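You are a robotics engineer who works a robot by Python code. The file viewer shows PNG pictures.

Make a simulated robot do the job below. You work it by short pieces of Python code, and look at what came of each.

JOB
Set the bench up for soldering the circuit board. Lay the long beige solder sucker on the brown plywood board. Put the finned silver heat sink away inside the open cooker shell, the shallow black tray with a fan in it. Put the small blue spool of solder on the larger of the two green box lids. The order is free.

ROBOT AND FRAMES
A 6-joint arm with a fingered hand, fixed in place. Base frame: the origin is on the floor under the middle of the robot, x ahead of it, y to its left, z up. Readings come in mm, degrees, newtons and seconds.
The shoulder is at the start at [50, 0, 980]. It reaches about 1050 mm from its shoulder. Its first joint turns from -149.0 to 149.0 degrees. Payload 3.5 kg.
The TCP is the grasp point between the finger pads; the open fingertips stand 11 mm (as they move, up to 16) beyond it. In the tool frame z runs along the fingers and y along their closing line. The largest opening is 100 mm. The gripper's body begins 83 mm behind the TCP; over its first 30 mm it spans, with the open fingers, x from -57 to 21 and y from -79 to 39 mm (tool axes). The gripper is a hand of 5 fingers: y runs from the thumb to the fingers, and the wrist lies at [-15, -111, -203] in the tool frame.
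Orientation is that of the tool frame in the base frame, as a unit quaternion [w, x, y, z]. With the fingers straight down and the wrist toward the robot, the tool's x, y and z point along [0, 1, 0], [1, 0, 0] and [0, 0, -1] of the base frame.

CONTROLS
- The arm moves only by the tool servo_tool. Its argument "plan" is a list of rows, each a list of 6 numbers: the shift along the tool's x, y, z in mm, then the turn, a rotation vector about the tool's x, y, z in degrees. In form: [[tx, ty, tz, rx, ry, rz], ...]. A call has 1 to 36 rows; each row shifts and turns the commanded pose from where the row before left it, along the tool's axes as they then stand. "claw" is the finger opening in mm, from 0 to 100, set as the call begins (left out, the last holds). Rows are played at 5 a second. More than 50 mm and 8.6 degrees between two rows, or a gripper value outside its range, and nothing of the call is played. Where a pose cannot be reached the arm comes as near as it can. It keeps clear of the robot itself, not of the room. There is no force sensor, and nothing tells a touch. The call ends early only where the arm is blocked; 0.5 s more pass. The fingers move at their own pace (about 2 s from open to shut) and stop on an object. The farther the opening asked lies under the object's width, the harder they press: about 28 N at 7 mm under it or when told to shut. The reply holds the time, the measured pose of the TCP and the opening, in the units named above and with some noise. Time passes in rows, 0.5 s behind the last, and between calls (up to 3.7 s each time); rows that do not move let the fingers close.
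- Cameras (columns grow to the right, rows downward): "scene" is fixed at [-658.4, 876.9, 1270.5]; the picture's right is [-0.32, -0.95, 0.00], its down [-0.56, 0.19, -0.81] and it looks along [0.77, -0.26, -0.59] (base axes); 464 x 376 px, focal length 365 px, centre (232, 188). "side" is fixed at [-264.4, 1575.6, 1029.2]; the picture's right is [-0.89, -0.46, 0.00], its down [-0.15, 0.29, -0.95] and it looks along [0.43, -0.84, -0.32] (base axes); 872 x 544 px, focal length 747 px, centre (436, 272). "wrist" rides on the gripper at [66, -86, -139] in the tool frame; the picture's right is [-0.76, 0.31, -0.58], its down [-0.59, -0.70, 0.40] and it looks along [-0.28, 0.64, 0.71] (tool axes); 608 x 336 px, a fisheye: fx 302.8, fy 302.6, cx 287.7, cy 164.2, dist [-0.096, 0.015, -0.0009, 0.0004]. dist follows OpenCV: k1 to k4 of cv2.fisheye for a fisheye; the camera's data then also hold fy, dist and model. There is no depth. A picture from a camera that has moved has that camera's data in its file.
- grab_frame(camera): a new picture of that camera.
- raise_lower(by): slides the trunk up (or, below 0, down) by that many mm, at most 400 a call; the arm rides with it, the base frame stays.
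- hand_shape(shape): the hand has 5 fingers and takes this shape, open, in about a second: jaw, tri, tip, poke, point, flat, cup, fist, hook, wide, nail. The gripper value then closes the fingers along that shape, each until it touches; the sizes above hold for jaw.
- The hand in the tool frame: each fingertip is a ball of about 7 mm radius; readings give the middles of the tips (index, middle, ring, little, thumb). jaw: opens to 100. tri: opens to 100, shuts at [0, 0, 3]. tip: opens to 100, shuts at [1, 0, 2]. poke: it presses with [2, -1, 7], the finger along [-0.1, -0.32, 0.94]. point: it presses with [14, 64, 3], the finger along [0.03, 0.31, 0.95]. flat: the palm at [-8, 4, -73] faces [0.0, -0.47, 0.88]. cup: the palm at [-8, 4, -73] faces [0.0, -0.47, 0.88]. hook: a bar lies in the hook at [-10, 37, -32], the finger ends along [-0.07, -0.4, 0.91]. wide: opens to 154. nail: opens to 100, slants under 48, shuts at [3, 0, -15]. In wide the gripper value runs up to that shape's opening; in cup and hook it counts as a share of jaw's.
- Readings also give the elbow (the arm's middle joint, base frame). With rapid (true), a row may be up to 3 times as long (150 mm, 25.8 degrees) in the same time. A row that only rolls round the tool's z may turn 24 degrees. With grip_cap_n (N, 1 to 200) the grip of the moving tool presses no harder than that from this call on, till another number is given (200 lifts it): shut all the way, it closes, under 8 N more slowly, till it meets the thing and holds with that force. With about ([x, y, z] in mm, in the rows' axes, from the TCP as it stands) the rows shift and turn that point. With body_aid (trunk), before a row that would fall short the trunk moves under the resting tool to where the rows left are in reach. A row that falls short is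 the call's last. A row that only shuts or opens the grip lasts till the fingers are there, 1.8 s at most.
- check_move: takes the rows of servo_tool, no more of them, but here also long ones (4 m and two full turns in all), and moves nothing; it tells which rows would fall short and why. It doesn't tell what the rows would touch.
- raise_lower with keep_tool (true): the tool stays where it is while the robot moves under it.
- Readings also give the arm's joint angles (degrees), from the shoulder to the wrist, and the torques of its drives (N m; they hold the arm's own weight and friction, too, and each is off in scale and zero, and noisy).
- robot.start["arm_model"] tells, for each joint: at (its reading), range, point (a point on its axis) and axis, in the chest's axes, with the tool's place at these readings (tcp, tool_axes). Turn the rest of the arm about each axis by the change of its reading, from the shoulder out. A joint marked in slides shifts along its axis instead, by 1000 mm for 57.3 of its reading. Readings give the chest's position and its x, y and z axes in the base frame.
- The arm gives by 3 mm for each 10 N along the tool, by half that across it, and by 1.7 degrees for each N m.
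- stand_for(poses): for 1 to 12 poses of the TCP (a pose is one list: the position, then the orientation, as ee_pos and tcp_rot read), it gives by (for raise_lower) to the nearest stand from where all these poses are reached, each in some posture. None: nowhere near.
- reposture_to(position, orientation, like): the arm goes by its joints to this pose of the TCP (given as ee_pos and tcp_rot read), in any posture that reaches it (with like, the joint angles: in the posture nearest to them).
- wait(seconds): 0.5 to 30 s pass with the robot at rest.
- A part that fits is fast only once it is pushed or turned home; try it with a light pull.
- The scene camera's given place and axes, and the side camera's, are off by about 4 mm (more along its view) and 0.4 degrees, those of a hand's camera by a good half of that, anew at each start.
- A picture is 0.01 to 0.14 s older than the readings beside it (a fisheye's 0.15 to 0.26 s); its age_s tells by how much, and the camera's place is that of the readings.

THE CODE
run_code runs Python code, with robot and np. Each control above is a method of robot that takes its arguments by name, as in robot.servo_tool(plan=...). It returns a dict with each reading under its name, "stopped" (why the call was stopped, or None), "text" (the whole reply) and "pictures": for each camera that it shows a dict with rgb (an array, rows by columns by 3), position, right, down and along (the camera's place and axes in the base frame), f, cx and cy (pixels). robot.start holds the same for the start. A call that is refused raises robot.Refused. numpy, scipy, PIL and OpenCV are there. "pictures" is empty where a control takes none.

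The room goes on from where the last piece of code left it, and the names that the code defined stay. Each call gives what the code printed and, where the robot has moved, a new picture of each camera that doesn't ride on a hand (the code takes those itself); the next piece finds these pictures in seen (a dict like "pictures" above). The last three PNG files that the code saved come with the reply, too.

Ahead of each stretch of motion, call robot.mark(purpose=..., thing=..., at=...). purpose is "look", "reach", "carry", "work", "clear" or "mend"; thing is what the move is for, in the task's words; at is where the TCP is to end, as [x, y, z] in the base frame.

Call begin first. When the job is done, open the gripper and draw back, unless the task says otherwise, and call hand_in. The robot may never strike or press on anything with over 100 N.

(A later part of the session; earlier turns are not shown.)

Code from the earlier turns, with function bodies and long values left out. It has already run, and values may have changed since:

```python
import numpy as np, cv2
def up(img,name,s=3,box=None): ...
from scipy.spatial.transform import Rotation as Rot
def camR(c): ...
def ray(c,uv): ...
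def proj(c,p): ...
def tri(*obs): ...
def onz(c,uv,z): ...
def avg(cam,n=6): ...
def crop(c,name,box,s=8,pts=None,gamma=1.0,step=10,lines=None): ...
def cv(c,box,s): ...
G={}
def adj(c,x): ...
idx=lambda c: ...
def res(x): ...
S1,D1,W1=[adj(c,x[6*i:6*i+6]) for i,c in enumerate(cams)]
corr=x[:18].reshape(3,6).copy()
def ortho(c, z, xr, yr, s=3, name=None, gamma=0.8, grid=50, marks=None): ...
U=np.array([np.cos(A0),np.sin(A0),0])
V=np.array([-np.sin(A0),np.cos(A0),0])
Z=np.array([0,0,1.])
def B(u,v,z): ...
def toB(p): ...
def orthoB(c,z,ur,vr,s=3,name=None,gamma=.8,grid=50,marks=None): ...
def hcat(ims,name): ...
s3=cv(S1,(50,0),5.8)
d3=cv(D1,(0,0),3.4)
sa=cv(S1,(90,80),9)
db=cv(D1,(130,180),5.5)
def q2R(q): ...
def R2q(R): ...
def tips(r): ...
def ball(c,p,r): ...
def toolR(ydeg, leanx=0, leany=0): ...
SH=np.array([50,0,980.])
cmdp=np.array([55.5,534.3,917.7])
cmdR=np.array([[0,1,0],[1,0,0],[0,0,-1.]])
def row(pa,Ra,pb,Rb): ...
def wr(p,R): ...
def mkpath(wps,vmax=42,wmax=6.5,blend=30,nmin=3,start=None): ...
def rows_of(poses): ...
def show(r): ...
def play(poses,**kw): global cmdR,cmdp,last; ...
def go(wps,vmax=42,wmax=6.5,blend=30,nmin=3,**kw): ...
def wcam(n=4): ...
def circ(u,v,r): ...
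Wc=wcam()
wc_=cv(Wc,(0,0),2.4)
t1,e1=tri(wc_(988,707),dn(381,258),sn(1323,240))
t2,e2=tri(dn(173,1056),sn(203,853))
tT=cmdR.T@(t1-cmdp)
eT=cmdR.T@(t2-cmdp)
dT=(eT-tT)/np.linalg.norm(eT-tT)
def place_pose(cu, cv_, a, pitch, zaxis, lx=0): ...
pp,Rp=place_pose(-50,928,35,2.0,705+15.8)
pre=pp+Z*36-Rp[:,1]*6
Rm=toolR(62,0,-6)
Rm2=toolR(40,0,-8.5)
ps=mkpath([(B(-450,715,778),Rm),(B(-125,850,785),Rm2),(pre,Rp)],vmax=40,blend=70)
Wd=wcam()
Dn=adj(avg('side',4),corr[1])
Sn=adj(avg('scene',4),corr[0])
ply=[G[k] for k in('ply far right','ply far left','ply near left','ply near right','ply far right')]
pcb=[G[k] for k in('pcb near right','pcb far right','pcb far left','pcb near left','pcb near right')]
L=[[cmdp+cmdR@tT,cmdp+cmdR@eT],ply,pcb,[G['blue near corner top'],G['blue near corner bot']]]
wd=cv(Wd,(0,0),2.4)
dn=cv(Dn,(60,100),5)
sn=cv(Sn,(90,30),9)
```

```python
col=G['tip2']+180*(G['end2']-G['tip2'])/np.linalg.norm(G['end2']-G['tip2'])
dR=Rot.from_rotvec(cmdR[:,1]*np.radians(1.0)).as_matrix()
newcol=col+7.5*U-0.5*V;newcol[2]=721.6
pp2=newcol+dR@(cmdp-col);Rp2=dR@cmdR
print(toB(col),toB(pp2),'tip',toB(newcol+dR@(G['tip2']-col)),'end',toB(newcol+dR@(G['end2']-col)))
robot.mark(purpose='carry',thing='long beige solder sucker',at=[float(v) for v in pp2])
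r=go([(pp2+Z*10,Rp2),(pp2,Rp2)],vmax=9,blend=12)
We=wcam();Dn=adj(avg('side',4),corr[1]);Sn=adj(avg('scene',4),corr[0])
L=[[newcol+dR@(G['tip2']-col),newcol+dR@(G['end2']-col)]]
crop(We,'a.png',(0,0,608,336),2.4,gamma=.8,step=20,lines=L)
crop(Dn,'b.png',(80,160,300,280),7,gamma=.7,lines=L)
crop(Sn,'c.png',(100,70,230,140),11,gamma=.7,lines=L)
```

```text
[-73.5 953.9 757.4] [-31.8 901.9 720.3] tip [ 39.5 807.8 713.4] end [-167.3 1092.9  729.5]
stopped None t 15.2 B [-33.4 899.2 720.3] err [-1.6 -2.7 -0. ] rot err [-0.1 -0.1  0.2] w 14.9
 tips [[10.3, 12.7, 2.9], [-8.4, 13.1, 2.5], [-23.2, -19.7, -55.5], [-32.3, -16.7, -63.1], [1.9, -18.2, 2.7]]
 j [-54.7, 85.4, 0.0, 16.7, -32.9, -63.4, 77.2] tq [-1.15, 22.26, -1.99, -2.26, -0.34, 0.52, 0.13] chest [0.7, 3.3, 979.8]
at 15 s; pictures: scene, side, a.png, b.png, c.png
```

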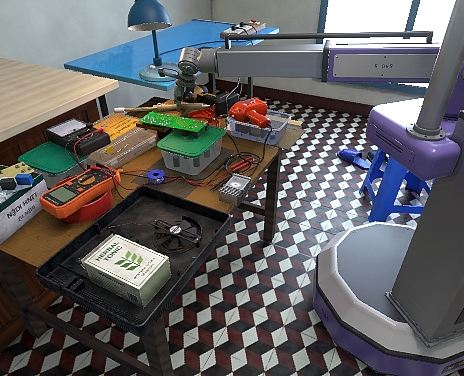

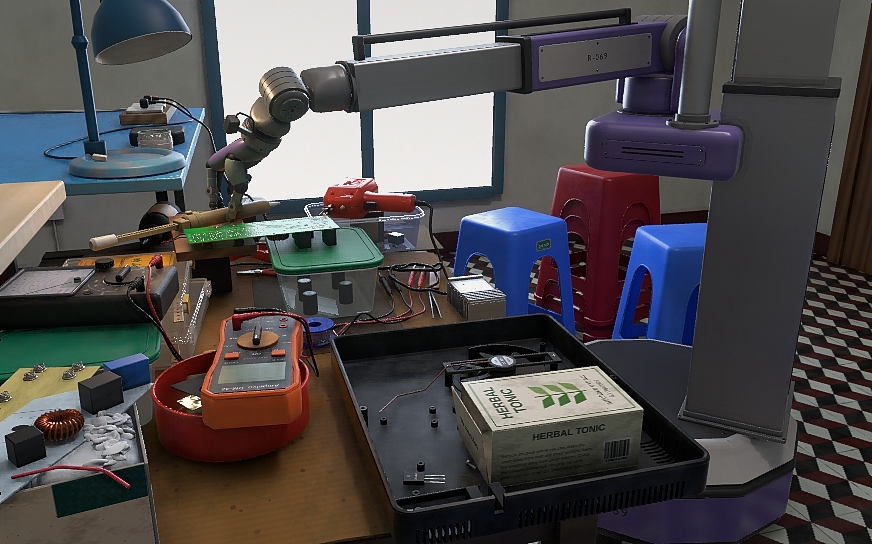

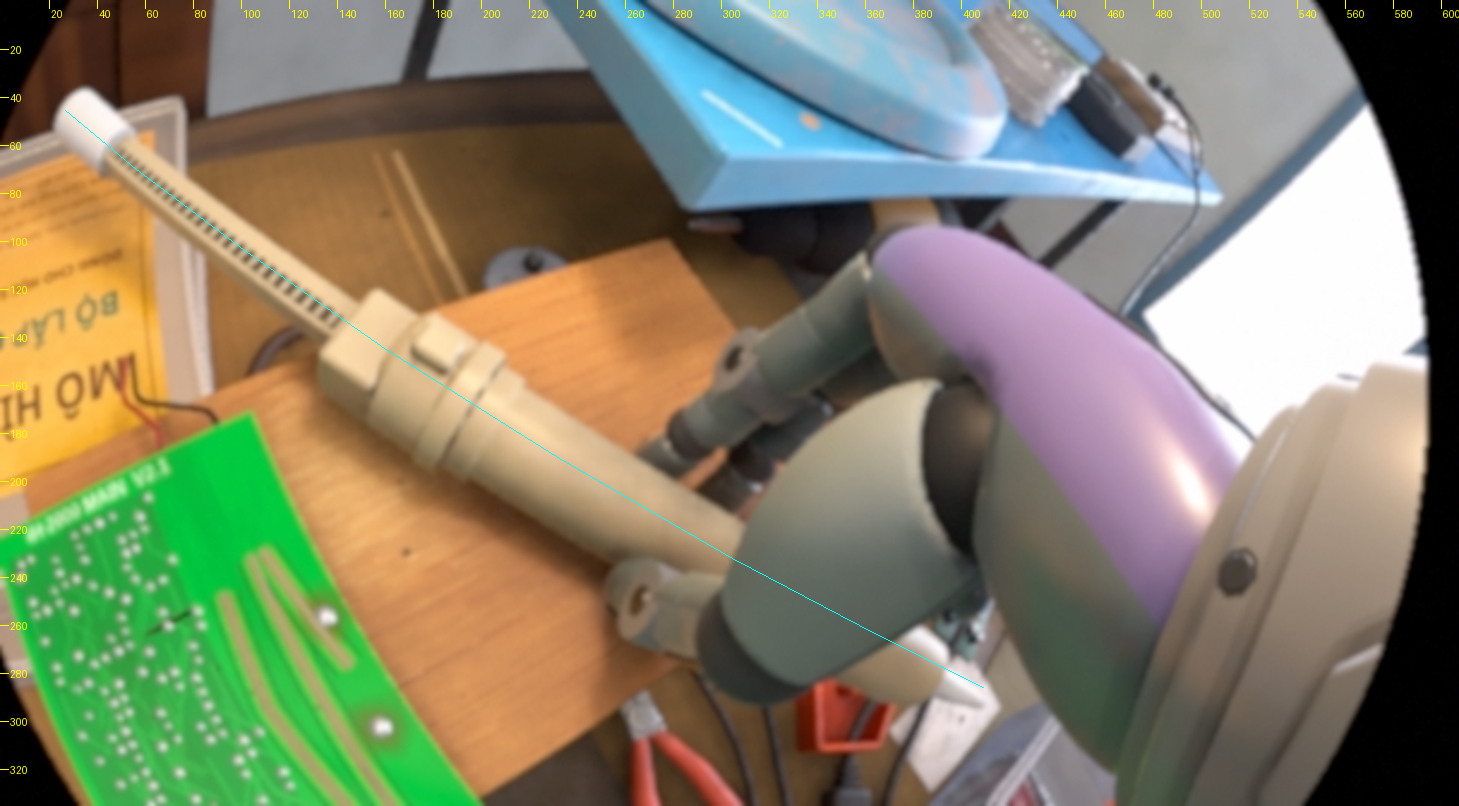

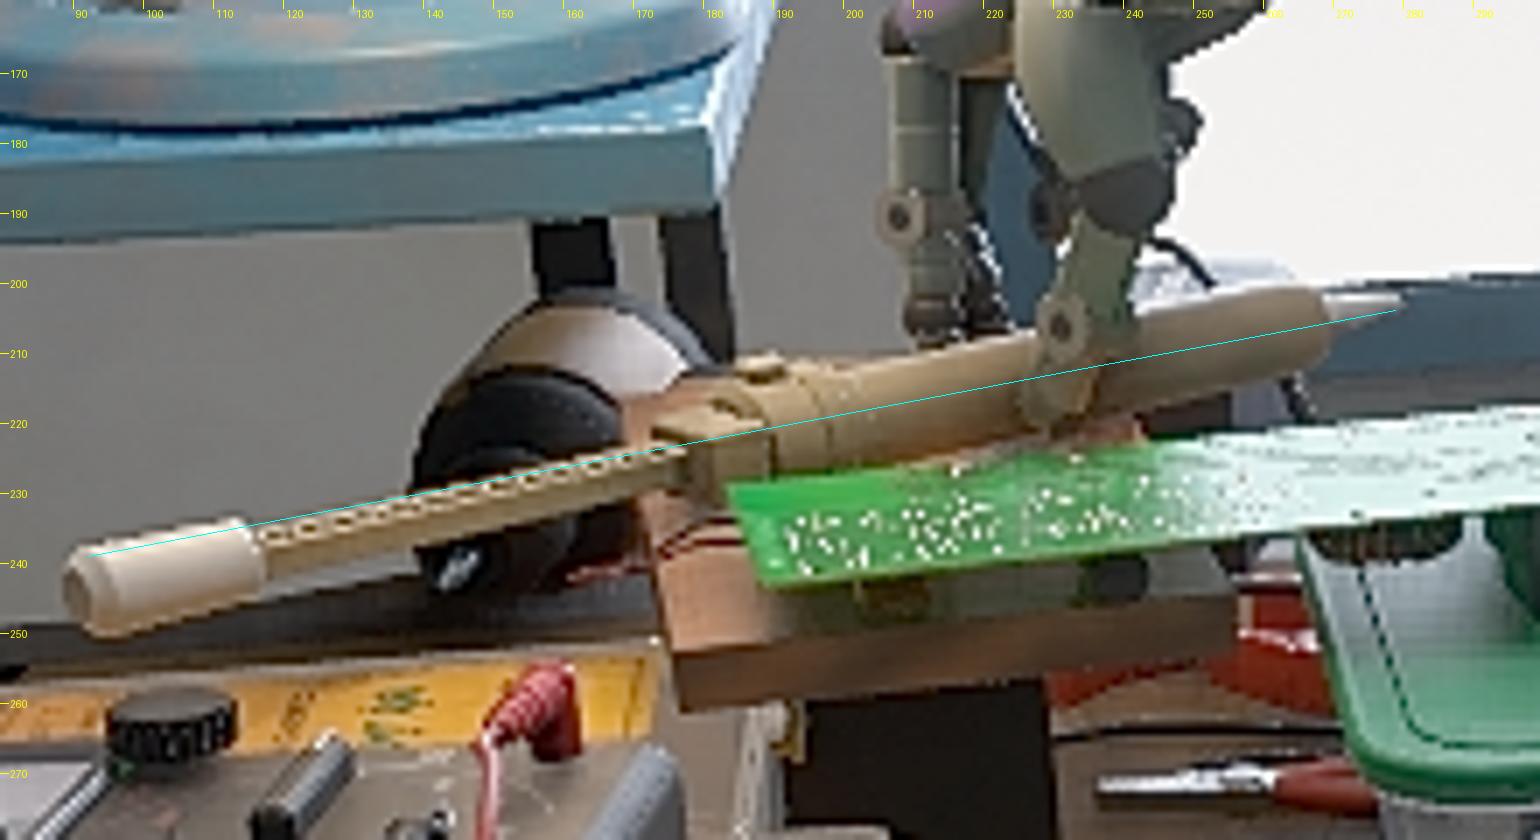

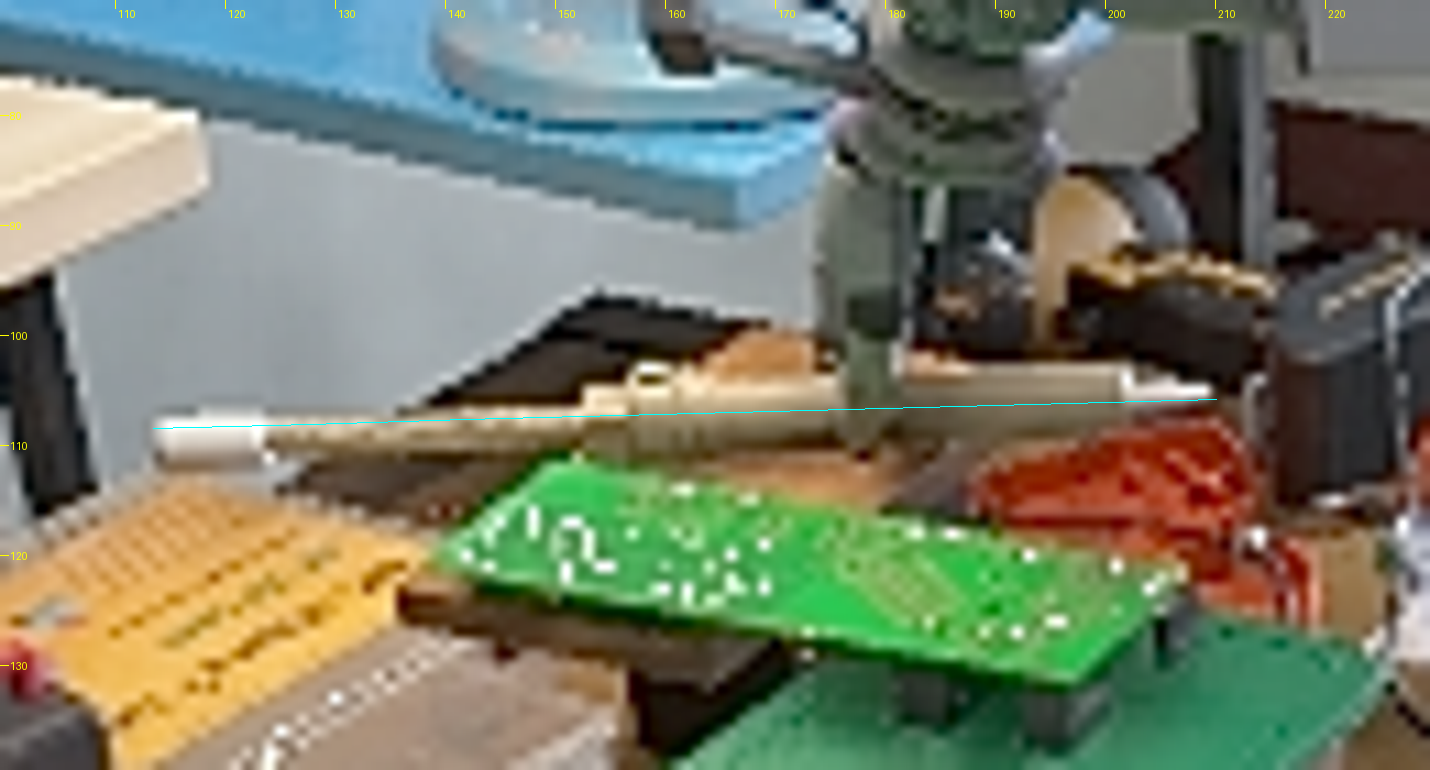

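```python
we=cv(We,(0,0),2.4);dn=cv(Dn,(80,160),7);sn=cv(Sn,(100,70),11)
for k,v in {'tip':[we(984,703),dn(1402,298),sn(1212,392)],'end':[dn(79,604),sn(156,443)],'knob start':[we(118,154),dn(259,551),sn(266,439)],'button':[we(440,339),dn(762,365),sn(652,374)]}.items():
    p,e=tri(*v);G[k+'3']=p;print(k,toB(p),e,'tool',np.round(cmdR.T@(p-cmdp),1))
d=(G['end3']-G['tip3']);d/=np.linalg.norm(d);print(np.degrees(np.arcsin(d[2])),[toB(G['tip3']+s*d) for s in (89,121,150,180,213)])
print(toB(We['position']-cmdR@np.array([66,-86,-139.])),toB(Wd['position']-Rp@np.array([66,-86,-139.])),toB(pre))
crop(Dn,'b.png',(165,195,255,245),16,gamma=.6,step=5)
crop(We,'a.png',(110,100,330,310),6,gamma=.8)
```

```text
tip [ 32.2 806.  718.2] [1.0, 0.5, 1.1] tool [-113.8   -3.2  -18.4]
end [-162.8 1097.4  720. ] [1.7, 1.7] tool [231.5   6.2  42.1]
knob start [-145.6 1064.7  723.1] [1.8, 1.8, 0.7] tool [196.    1.3  32.5]
button [-70.4 960.8 736.5] [0.3, 0.3, 0.6] tool [72.2  2.6 -3.4]
0.294159435963592 [array([-17.3, 880. , 718.7]), array([-35.1, 906.6, 718.8]), array([-51.2, 930.7, 719. ]), array([-67.9, 955.6, 719.1]), array([-86.3, 983.1, 719.3])]
[-32.8 902.1 719.8] [-38.  902.3 758.7] [-39.3 902.4 757.2]
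at 15 s; pictures: b.png, a.png
```

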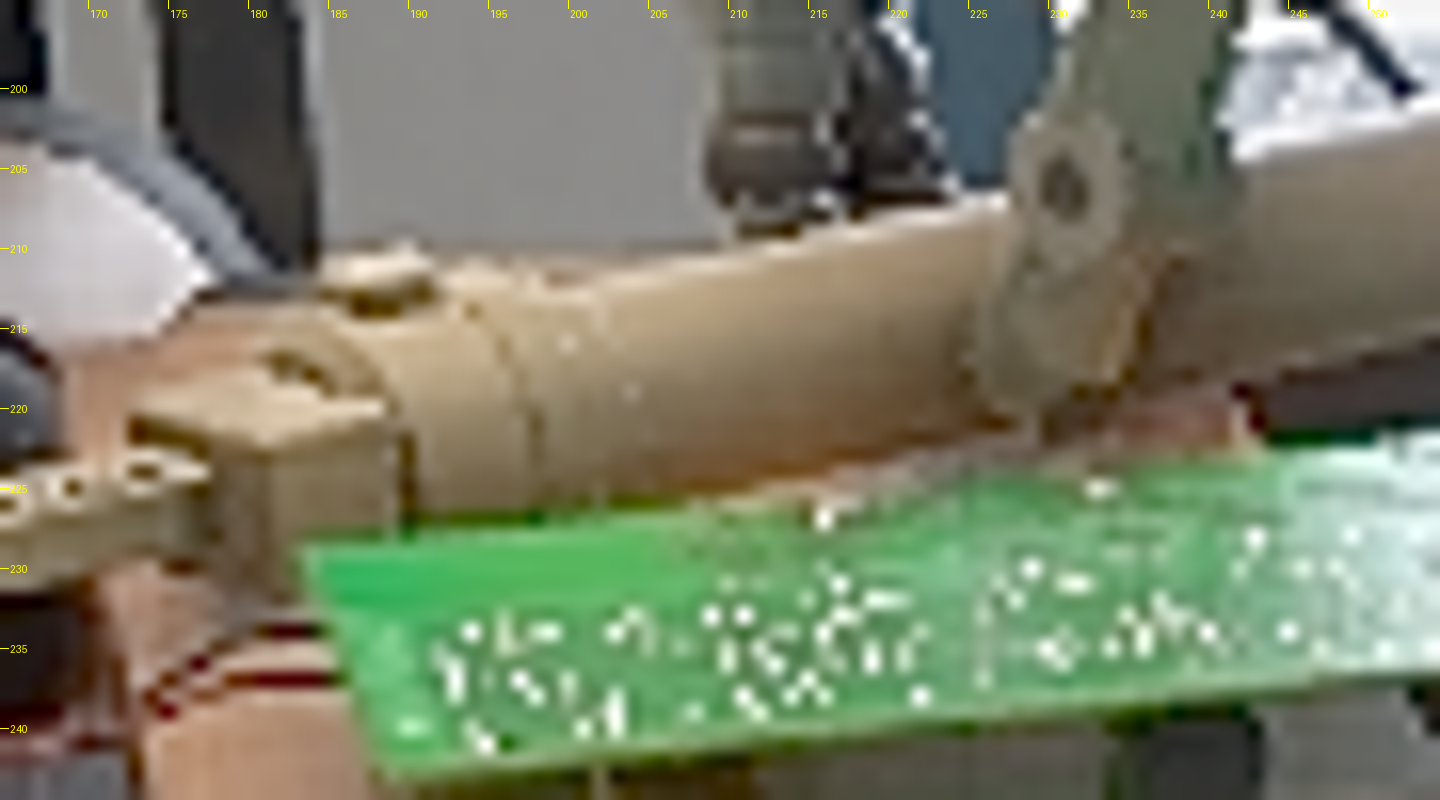

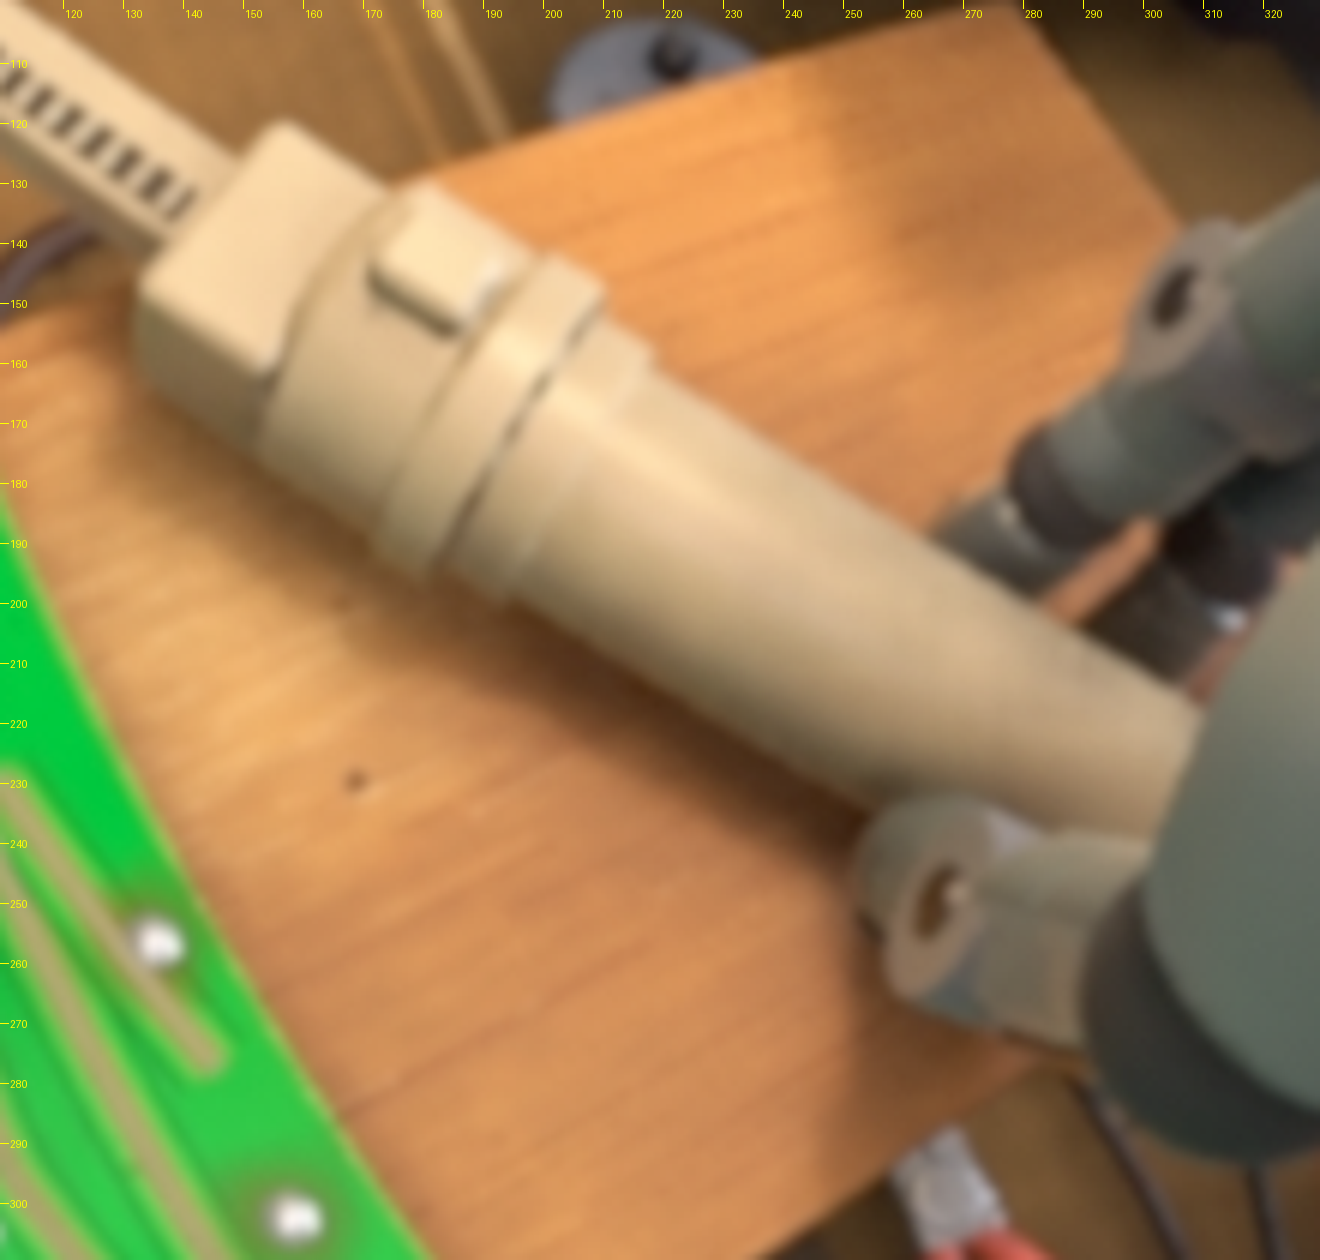

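```python
robot.mark(purpose='clear',thing='long beige solder sucker',at=[float(v) for v in cmdp+Z*55])
r=play([(cmdp,cmdR)],claw=46)
Wf=wcam();Dn=adj(avg('side',4),corr[1]);Sn=adj(avg('scene',4),corr[0])
L=[[G['tip3'],G['end3']]]
crop(Wf,'a.png',(0,0,608,336),2.4,gamma=.8,step=20,lines=L)
crop(Dn,'b.png',(80,160,300,280),7,gamma=.7,lines=L)
```

```text
stopped None t 17.2 B [-33.3 899.4 720.5] err [-1.5 -2.5  0.2] rot err [-0.1 -0.1  0.2] w 47.5
 tips [[8.9, 30.3, 5.1], [-8.7, 30.5, 2.9], [-22.5, -17.3, -42.2], [-32.7, -15.7, -49.3], [0.7, -32.3, 2.9]]
 j [-54.7, 85.4, 0.0, 16.7, -32.9, -63.4, 77.2] tq [-1.54, 21.79, -1.78, -2.8, -0.42, 0.55, 0.14] chest [0.7, 3.2, 979.8]
at 17 s; pictures: scene, side, a.png, b.png
```

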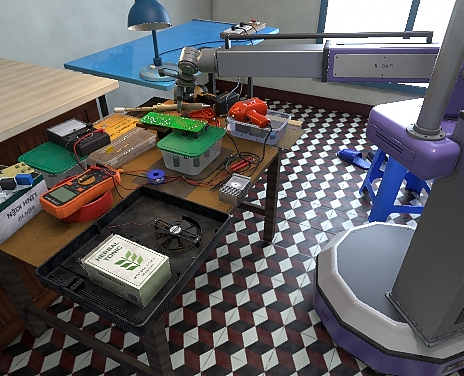

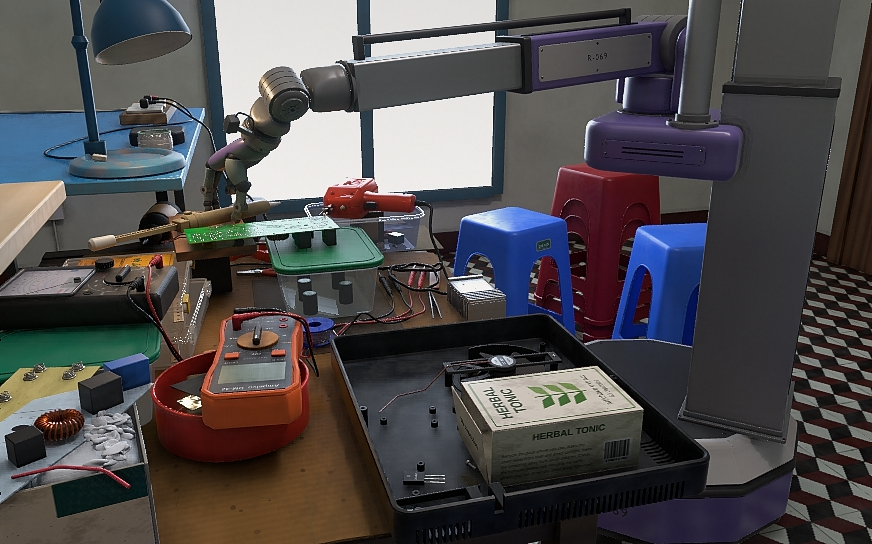

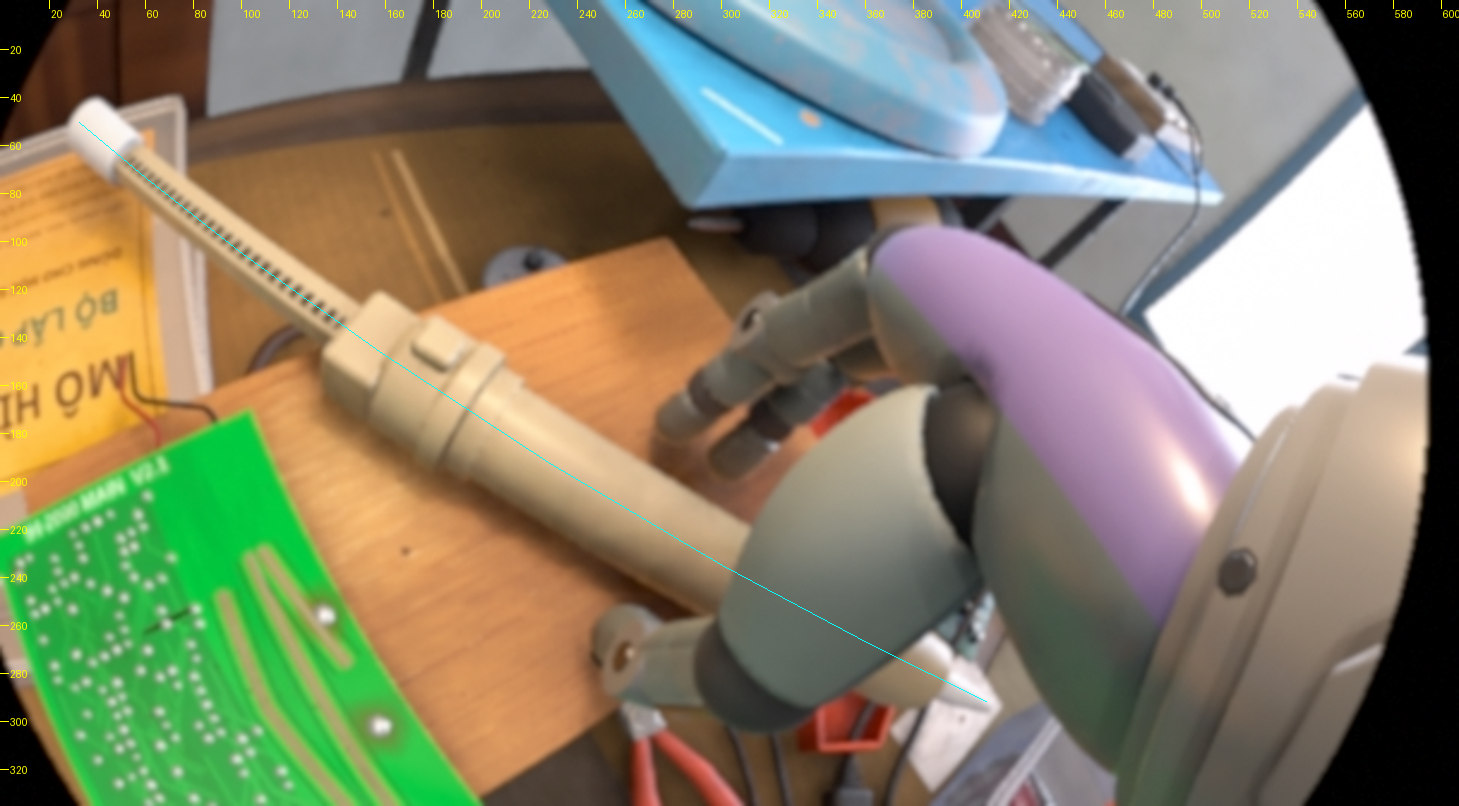

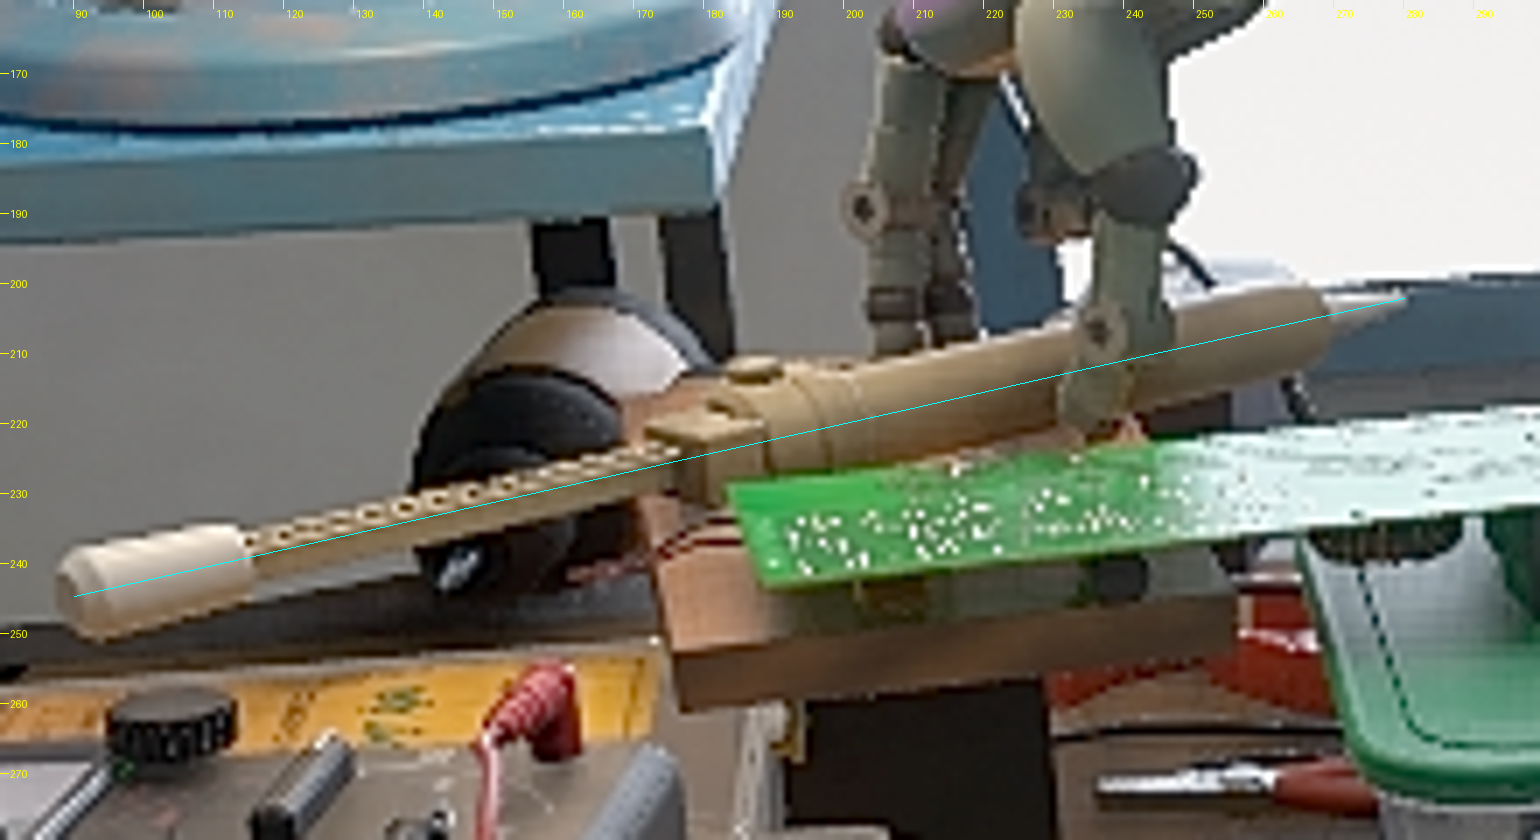

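```python
print(toB(tri(cv(Wc,(0,0),2.4)(428,562),cv(Dn,(360,200),5)(327,950))[0]))
def rect(u,v,a,L,Wd_):
    c,s=np.cos(np.radians(a)),np.sin(np.radians(a))
    return [(u+c*x-s*y,v+s*x+c*y) for x,y in [(-L/2,-Wd_/2),(L/2,-Wd_/2),(L/2,Wd_/2),(-L/2,Wd_/2),(-L/2,-Wd_/2)]]
mk=[rect(-482,735,0,101,60)]
hcat([orthoB(Wc,603,(-620,-390),(600,820),3.2,marks=mk,gamma=.55),orthoB(W1,603,(-620,-390),(600,820),3.2,gamma=.55,marks=mk)],'a.png')
hcat([orthoB(Dn,640,(-620,-390),(600,820),3.2,marks=mk,gamma=.55),orthoB(Sn,640,(-620,-390),(600,820),3.2,gamma=.55,marks=mk)],'b.png')
hcat([orthoB(c,635.5,(-350,-210),(490,610),3.6,gamma=.9,marks=[rect(-282,548,0,101,59)]) for c in (W1,Sn,Dn)],'c.png')
```

```text
[-527.9  702.7  608.5]
at 17 s; pictures: a.png, b.png, c.png
```

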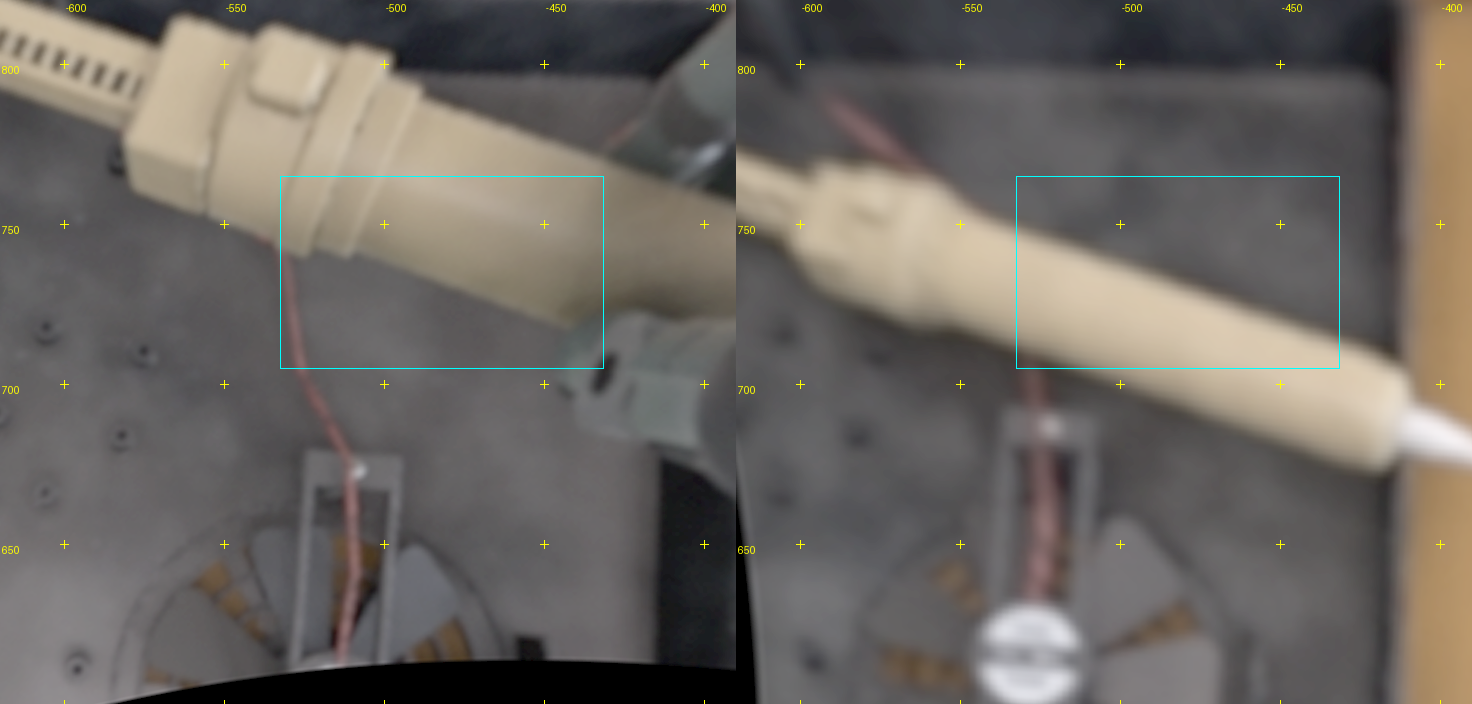

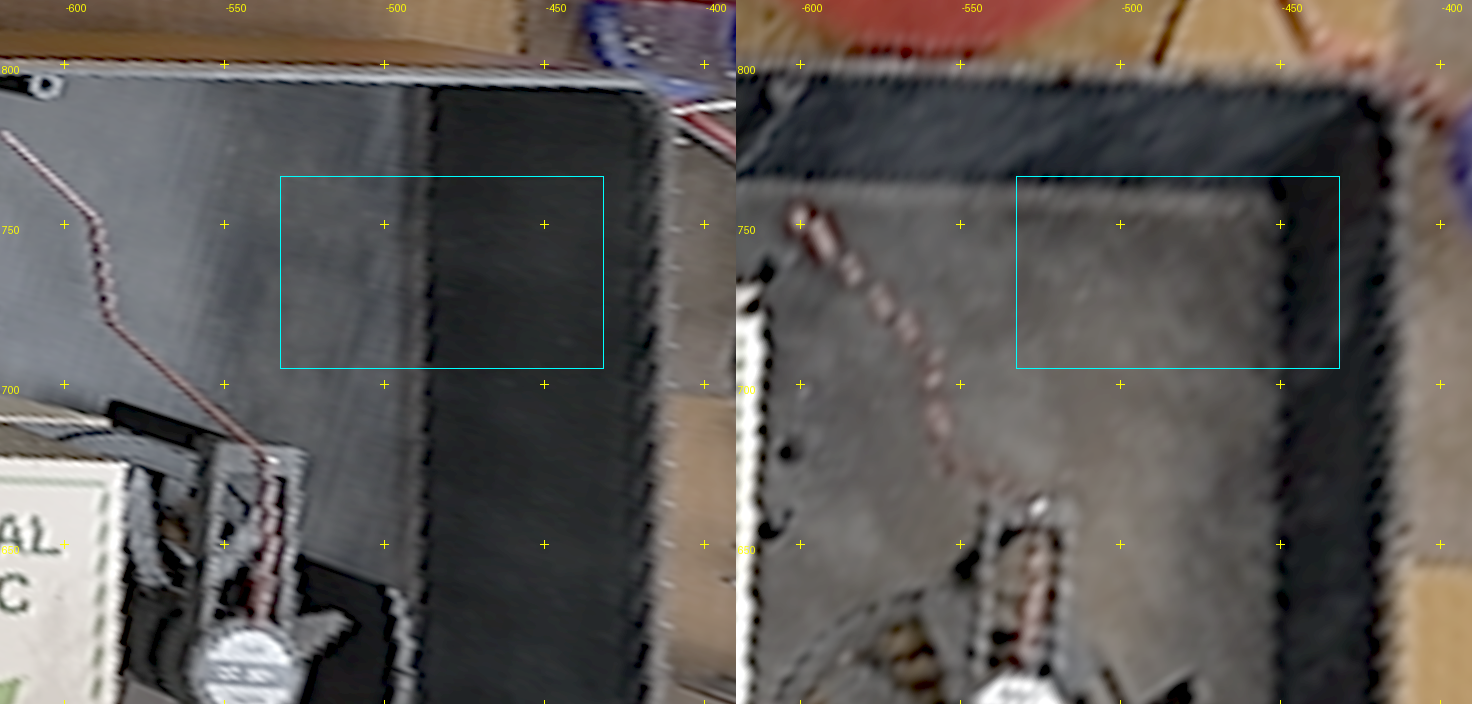

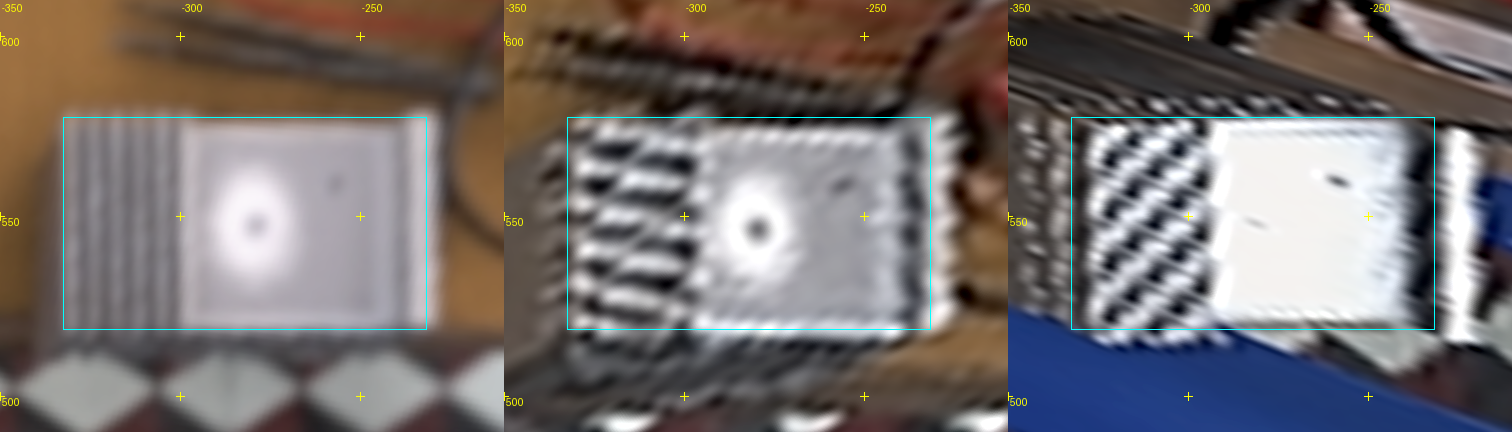

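```python
Rh=toolR(90,0,0);hp=B(-281,548.5,624)
ps=mkpath([(cmdp+Z*62,cmdR),(B(-120,790,795),toolR(52,0,-7)),(B(-262,580,745),toolR(86,0,-1)),(hp+Z*62,Rh)],vmax=44,blend=45)
for p,R in ps: print(toB(p),round(np.linalg.norm(wr(p,R)-SH)))
print(robot.check_move(plan=rows_of(ps))['text'][:100])
robot.mark(purpose='reach',thing='finned silver heat sink',at=[float(v) for v in hp])
r=play(ps,claw=82)
Wg=wcam();Dn=adj(avg('side',4),corr[1]);Sn=adj(avg('scene',4),corr[0])
hs=[B(u,v,635.5) for u,v in rect(-282,548,0,101,59)]
crop(Wg,'a.png',(0,0,608,336),2.4,gamma=.8,step=20,lines=[hs]+[ball(Wg,p,7) for p in tips(r)])
crop(Dn,'b.png',(80,160,300,280),7,gamma=.7,lines=[[G['tip3'],G['end3']]])
crop(Dn,'c.png',(400,170,560,340),7,gamma=.7,lines=[hs])
```

```text
[-31.9 901.8 733.5] 773
[-34.  899.1 764.6] 769
[-49.1 879.9 783.5] 750
[-73.8 848.6 788.3] 722
[-99.2 816.3 791.8] 693
[-123.8  783.7  791.9] 665
[-146.8  750.3  785.5] 637
[-169.5  716.8  777.6] 609
[-192.2  683.3  769.6] 584
[-214.9  649.7  761.6] 561
[-237.5  616.3  753.5] 540
[-258.1  585.3  740.8] 523
[-271.2  564.7  715.6] 514
[-278.4  552.7  693.9] 511
[-281.   548.5  686. ] 511
every row is in reach
fingertips at the last pose, as now bent (base frame): [[203.0, 614.0, 681.0],
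stopped None t 21.3 B [-280.4  548.7  686.2] err [0.6 0.2 0.2] rot err [0.3 0.  0.2] w 82.9
 tips [[7.8, 48.1, 2.1], [-8.8, 47.5, 2.9], [-22.6, -17.6, -40.9], [-34.2, -15.8, -48.4], [0.1, -49.1, 3.1]]
 j [-81.8, 79.9, 0.0, 1.6, -27.0, -52.1, 48.4] tq [-0.94, 14.84, -2.05, -4.99, -0.15, 0.73, 0.1] chest [-0.2, 2.4, 980.2]
at 21 s; pictures: scene, side, a.png, b.png, c.png
```

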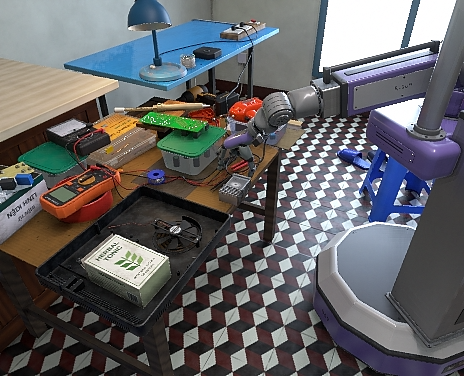

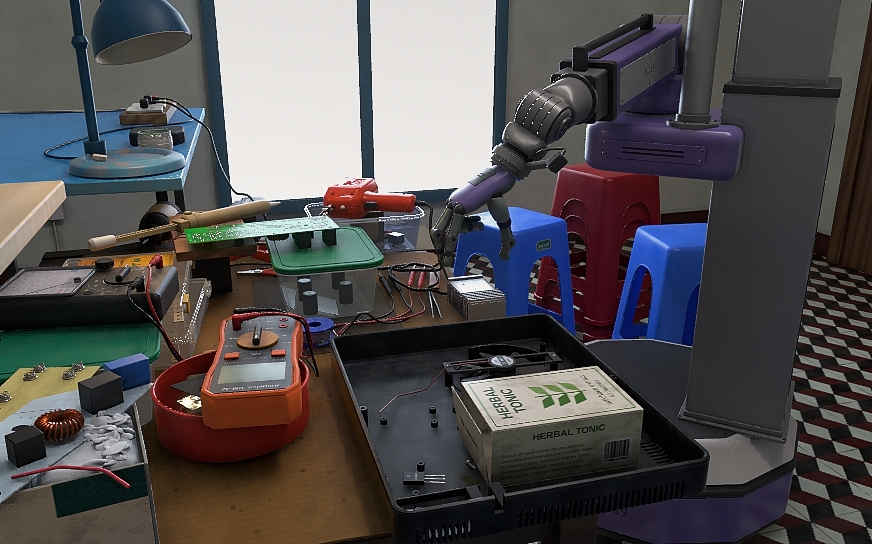

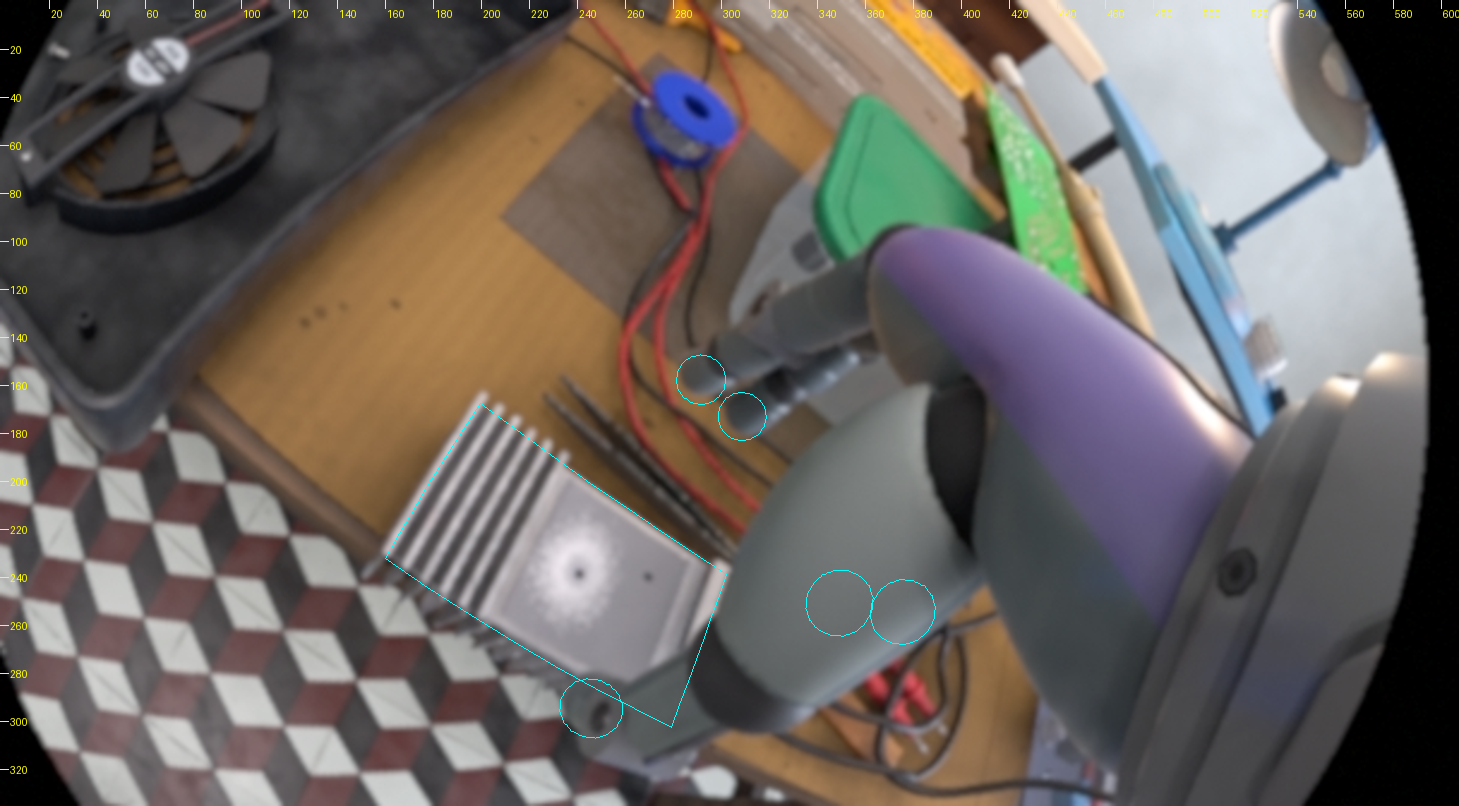

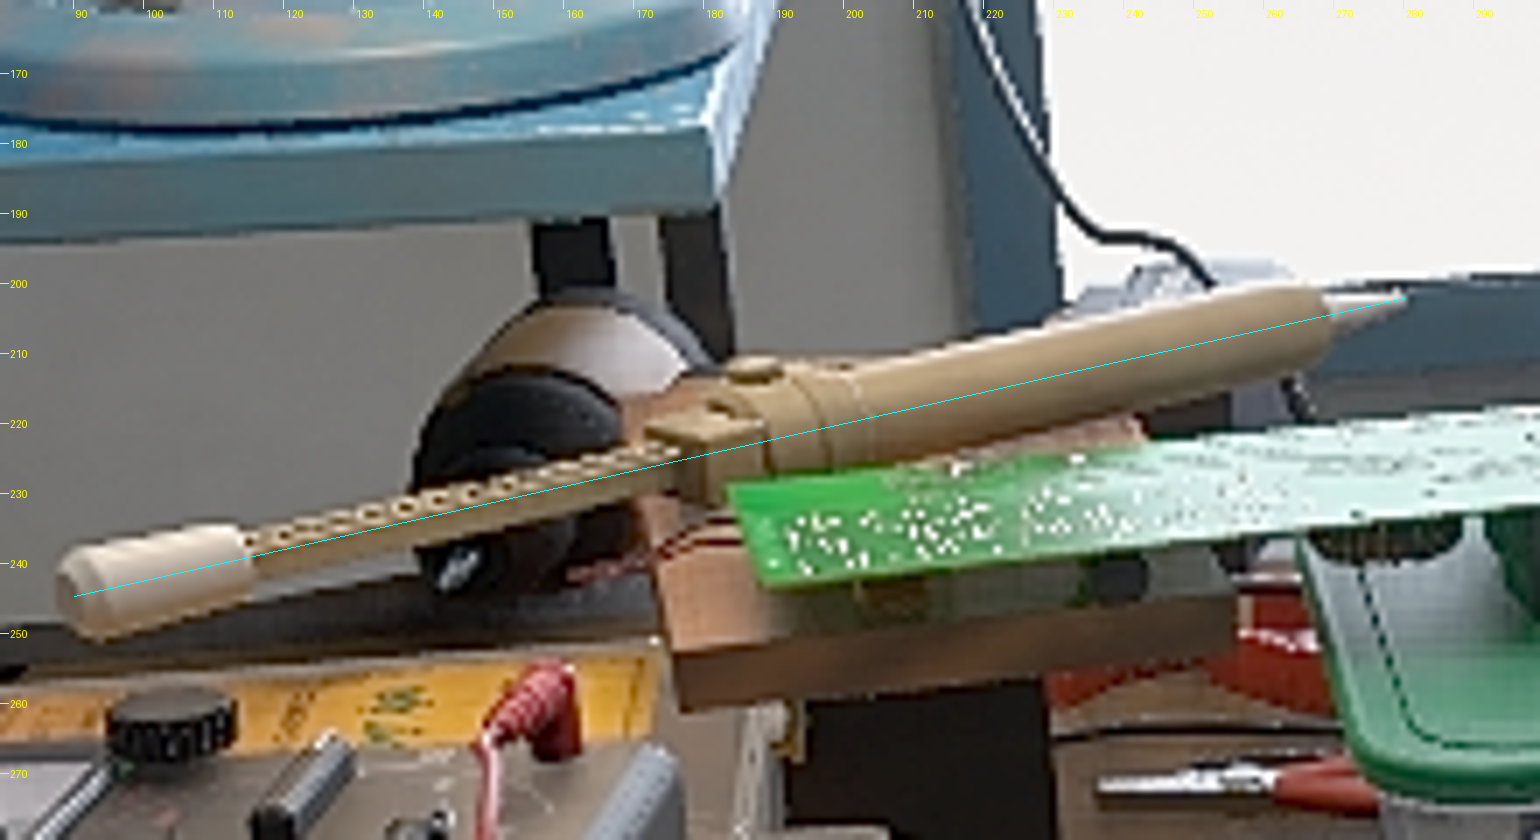

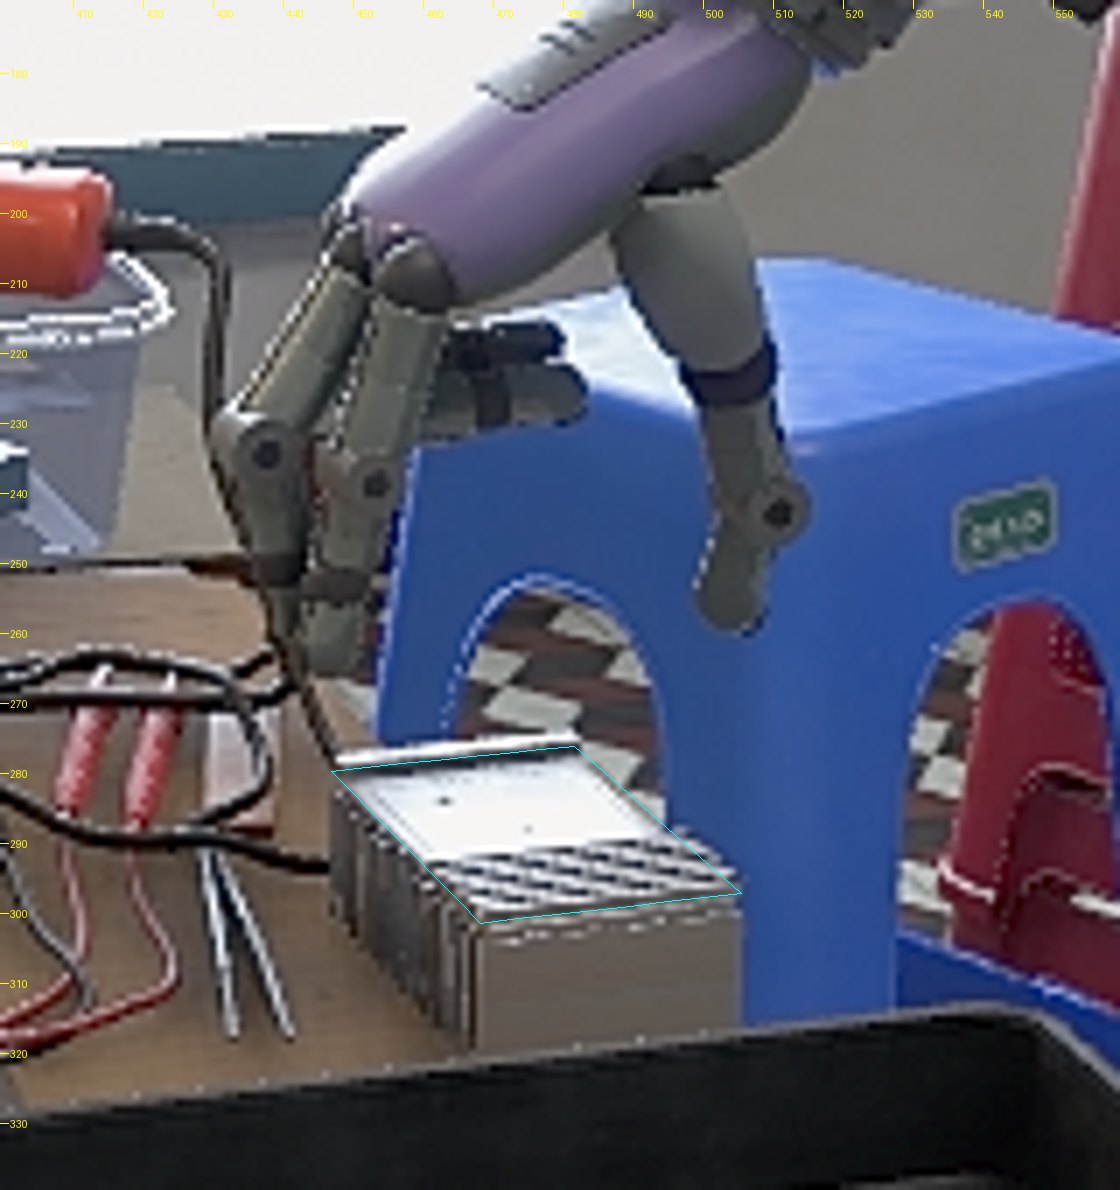

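```python
hp=B(-280.5,548.8,623)
robot.mark(purpose='reach',thing='finned silver heat sink',at=[float(v) for v in hp])
r=go([(hp,Rh)],vmax=20)
r=play([(cmdp,cmdR)],claw=42,grip_cap_n=30)
Wh=wcam();Dn=adj(avg('side',4),corr[1]);Sn=adj(avg('scene',4),corr[0])
crop(Wh,'a.png',(0,0,608,336),2.4,gamma=.8,step=20,lines=[hs]+[ball(Wh,p,7) for p in tips(r)])
crop(Dn,'c.png',(400,200,560,340),7,gamma=.7,lines=[hs])
```

```text
stopped None t 22.6 B [-279.7  548.   621.7] err [ 0.8 -0.8 -1.3] rot err [0.3 0.  0.2] w 82.9
 tips [[7.8, 48.1, 2.1], [-8.8, 47.5, 2.9], [-22.6, -17.6, -40.9], [-34.2, -15.8, -48.4], [0.1, -49.1, 3.1]]
 j [-81.7, 72.9, 0.0, 2.5, -29.8, -46.0, 52.6] tq [-1.04, 14.68, -2.19, -9.61, -0.2, 0.68, 0.12] chest [-0.2, 2.4, 980.2]
stopped None t 24.0 B [-279.4  548.4  623.4] err [ 1.1 -0.4  0.4] rot err [0.3 0.  0.2] w 50.6
 tips [[9.2, 30.5, 4.1], [-8.7, 30.3, 3.0], [-22.9, -16.8, -43.7], [-32.3, -16.2, -51.7], [0.2, -35.5, 3.1]]
 j [-81.7, 73.0, 0.0, 2.5, -29.7, -46.1, 52.6] tq [-1.32, 14.78, -2.04, -7.97, -0.2, 0.64, 0.12] chest [-0.2, 2.3, 980.2]
at 24 s; pictures: scene, side, a.png, c.png
```

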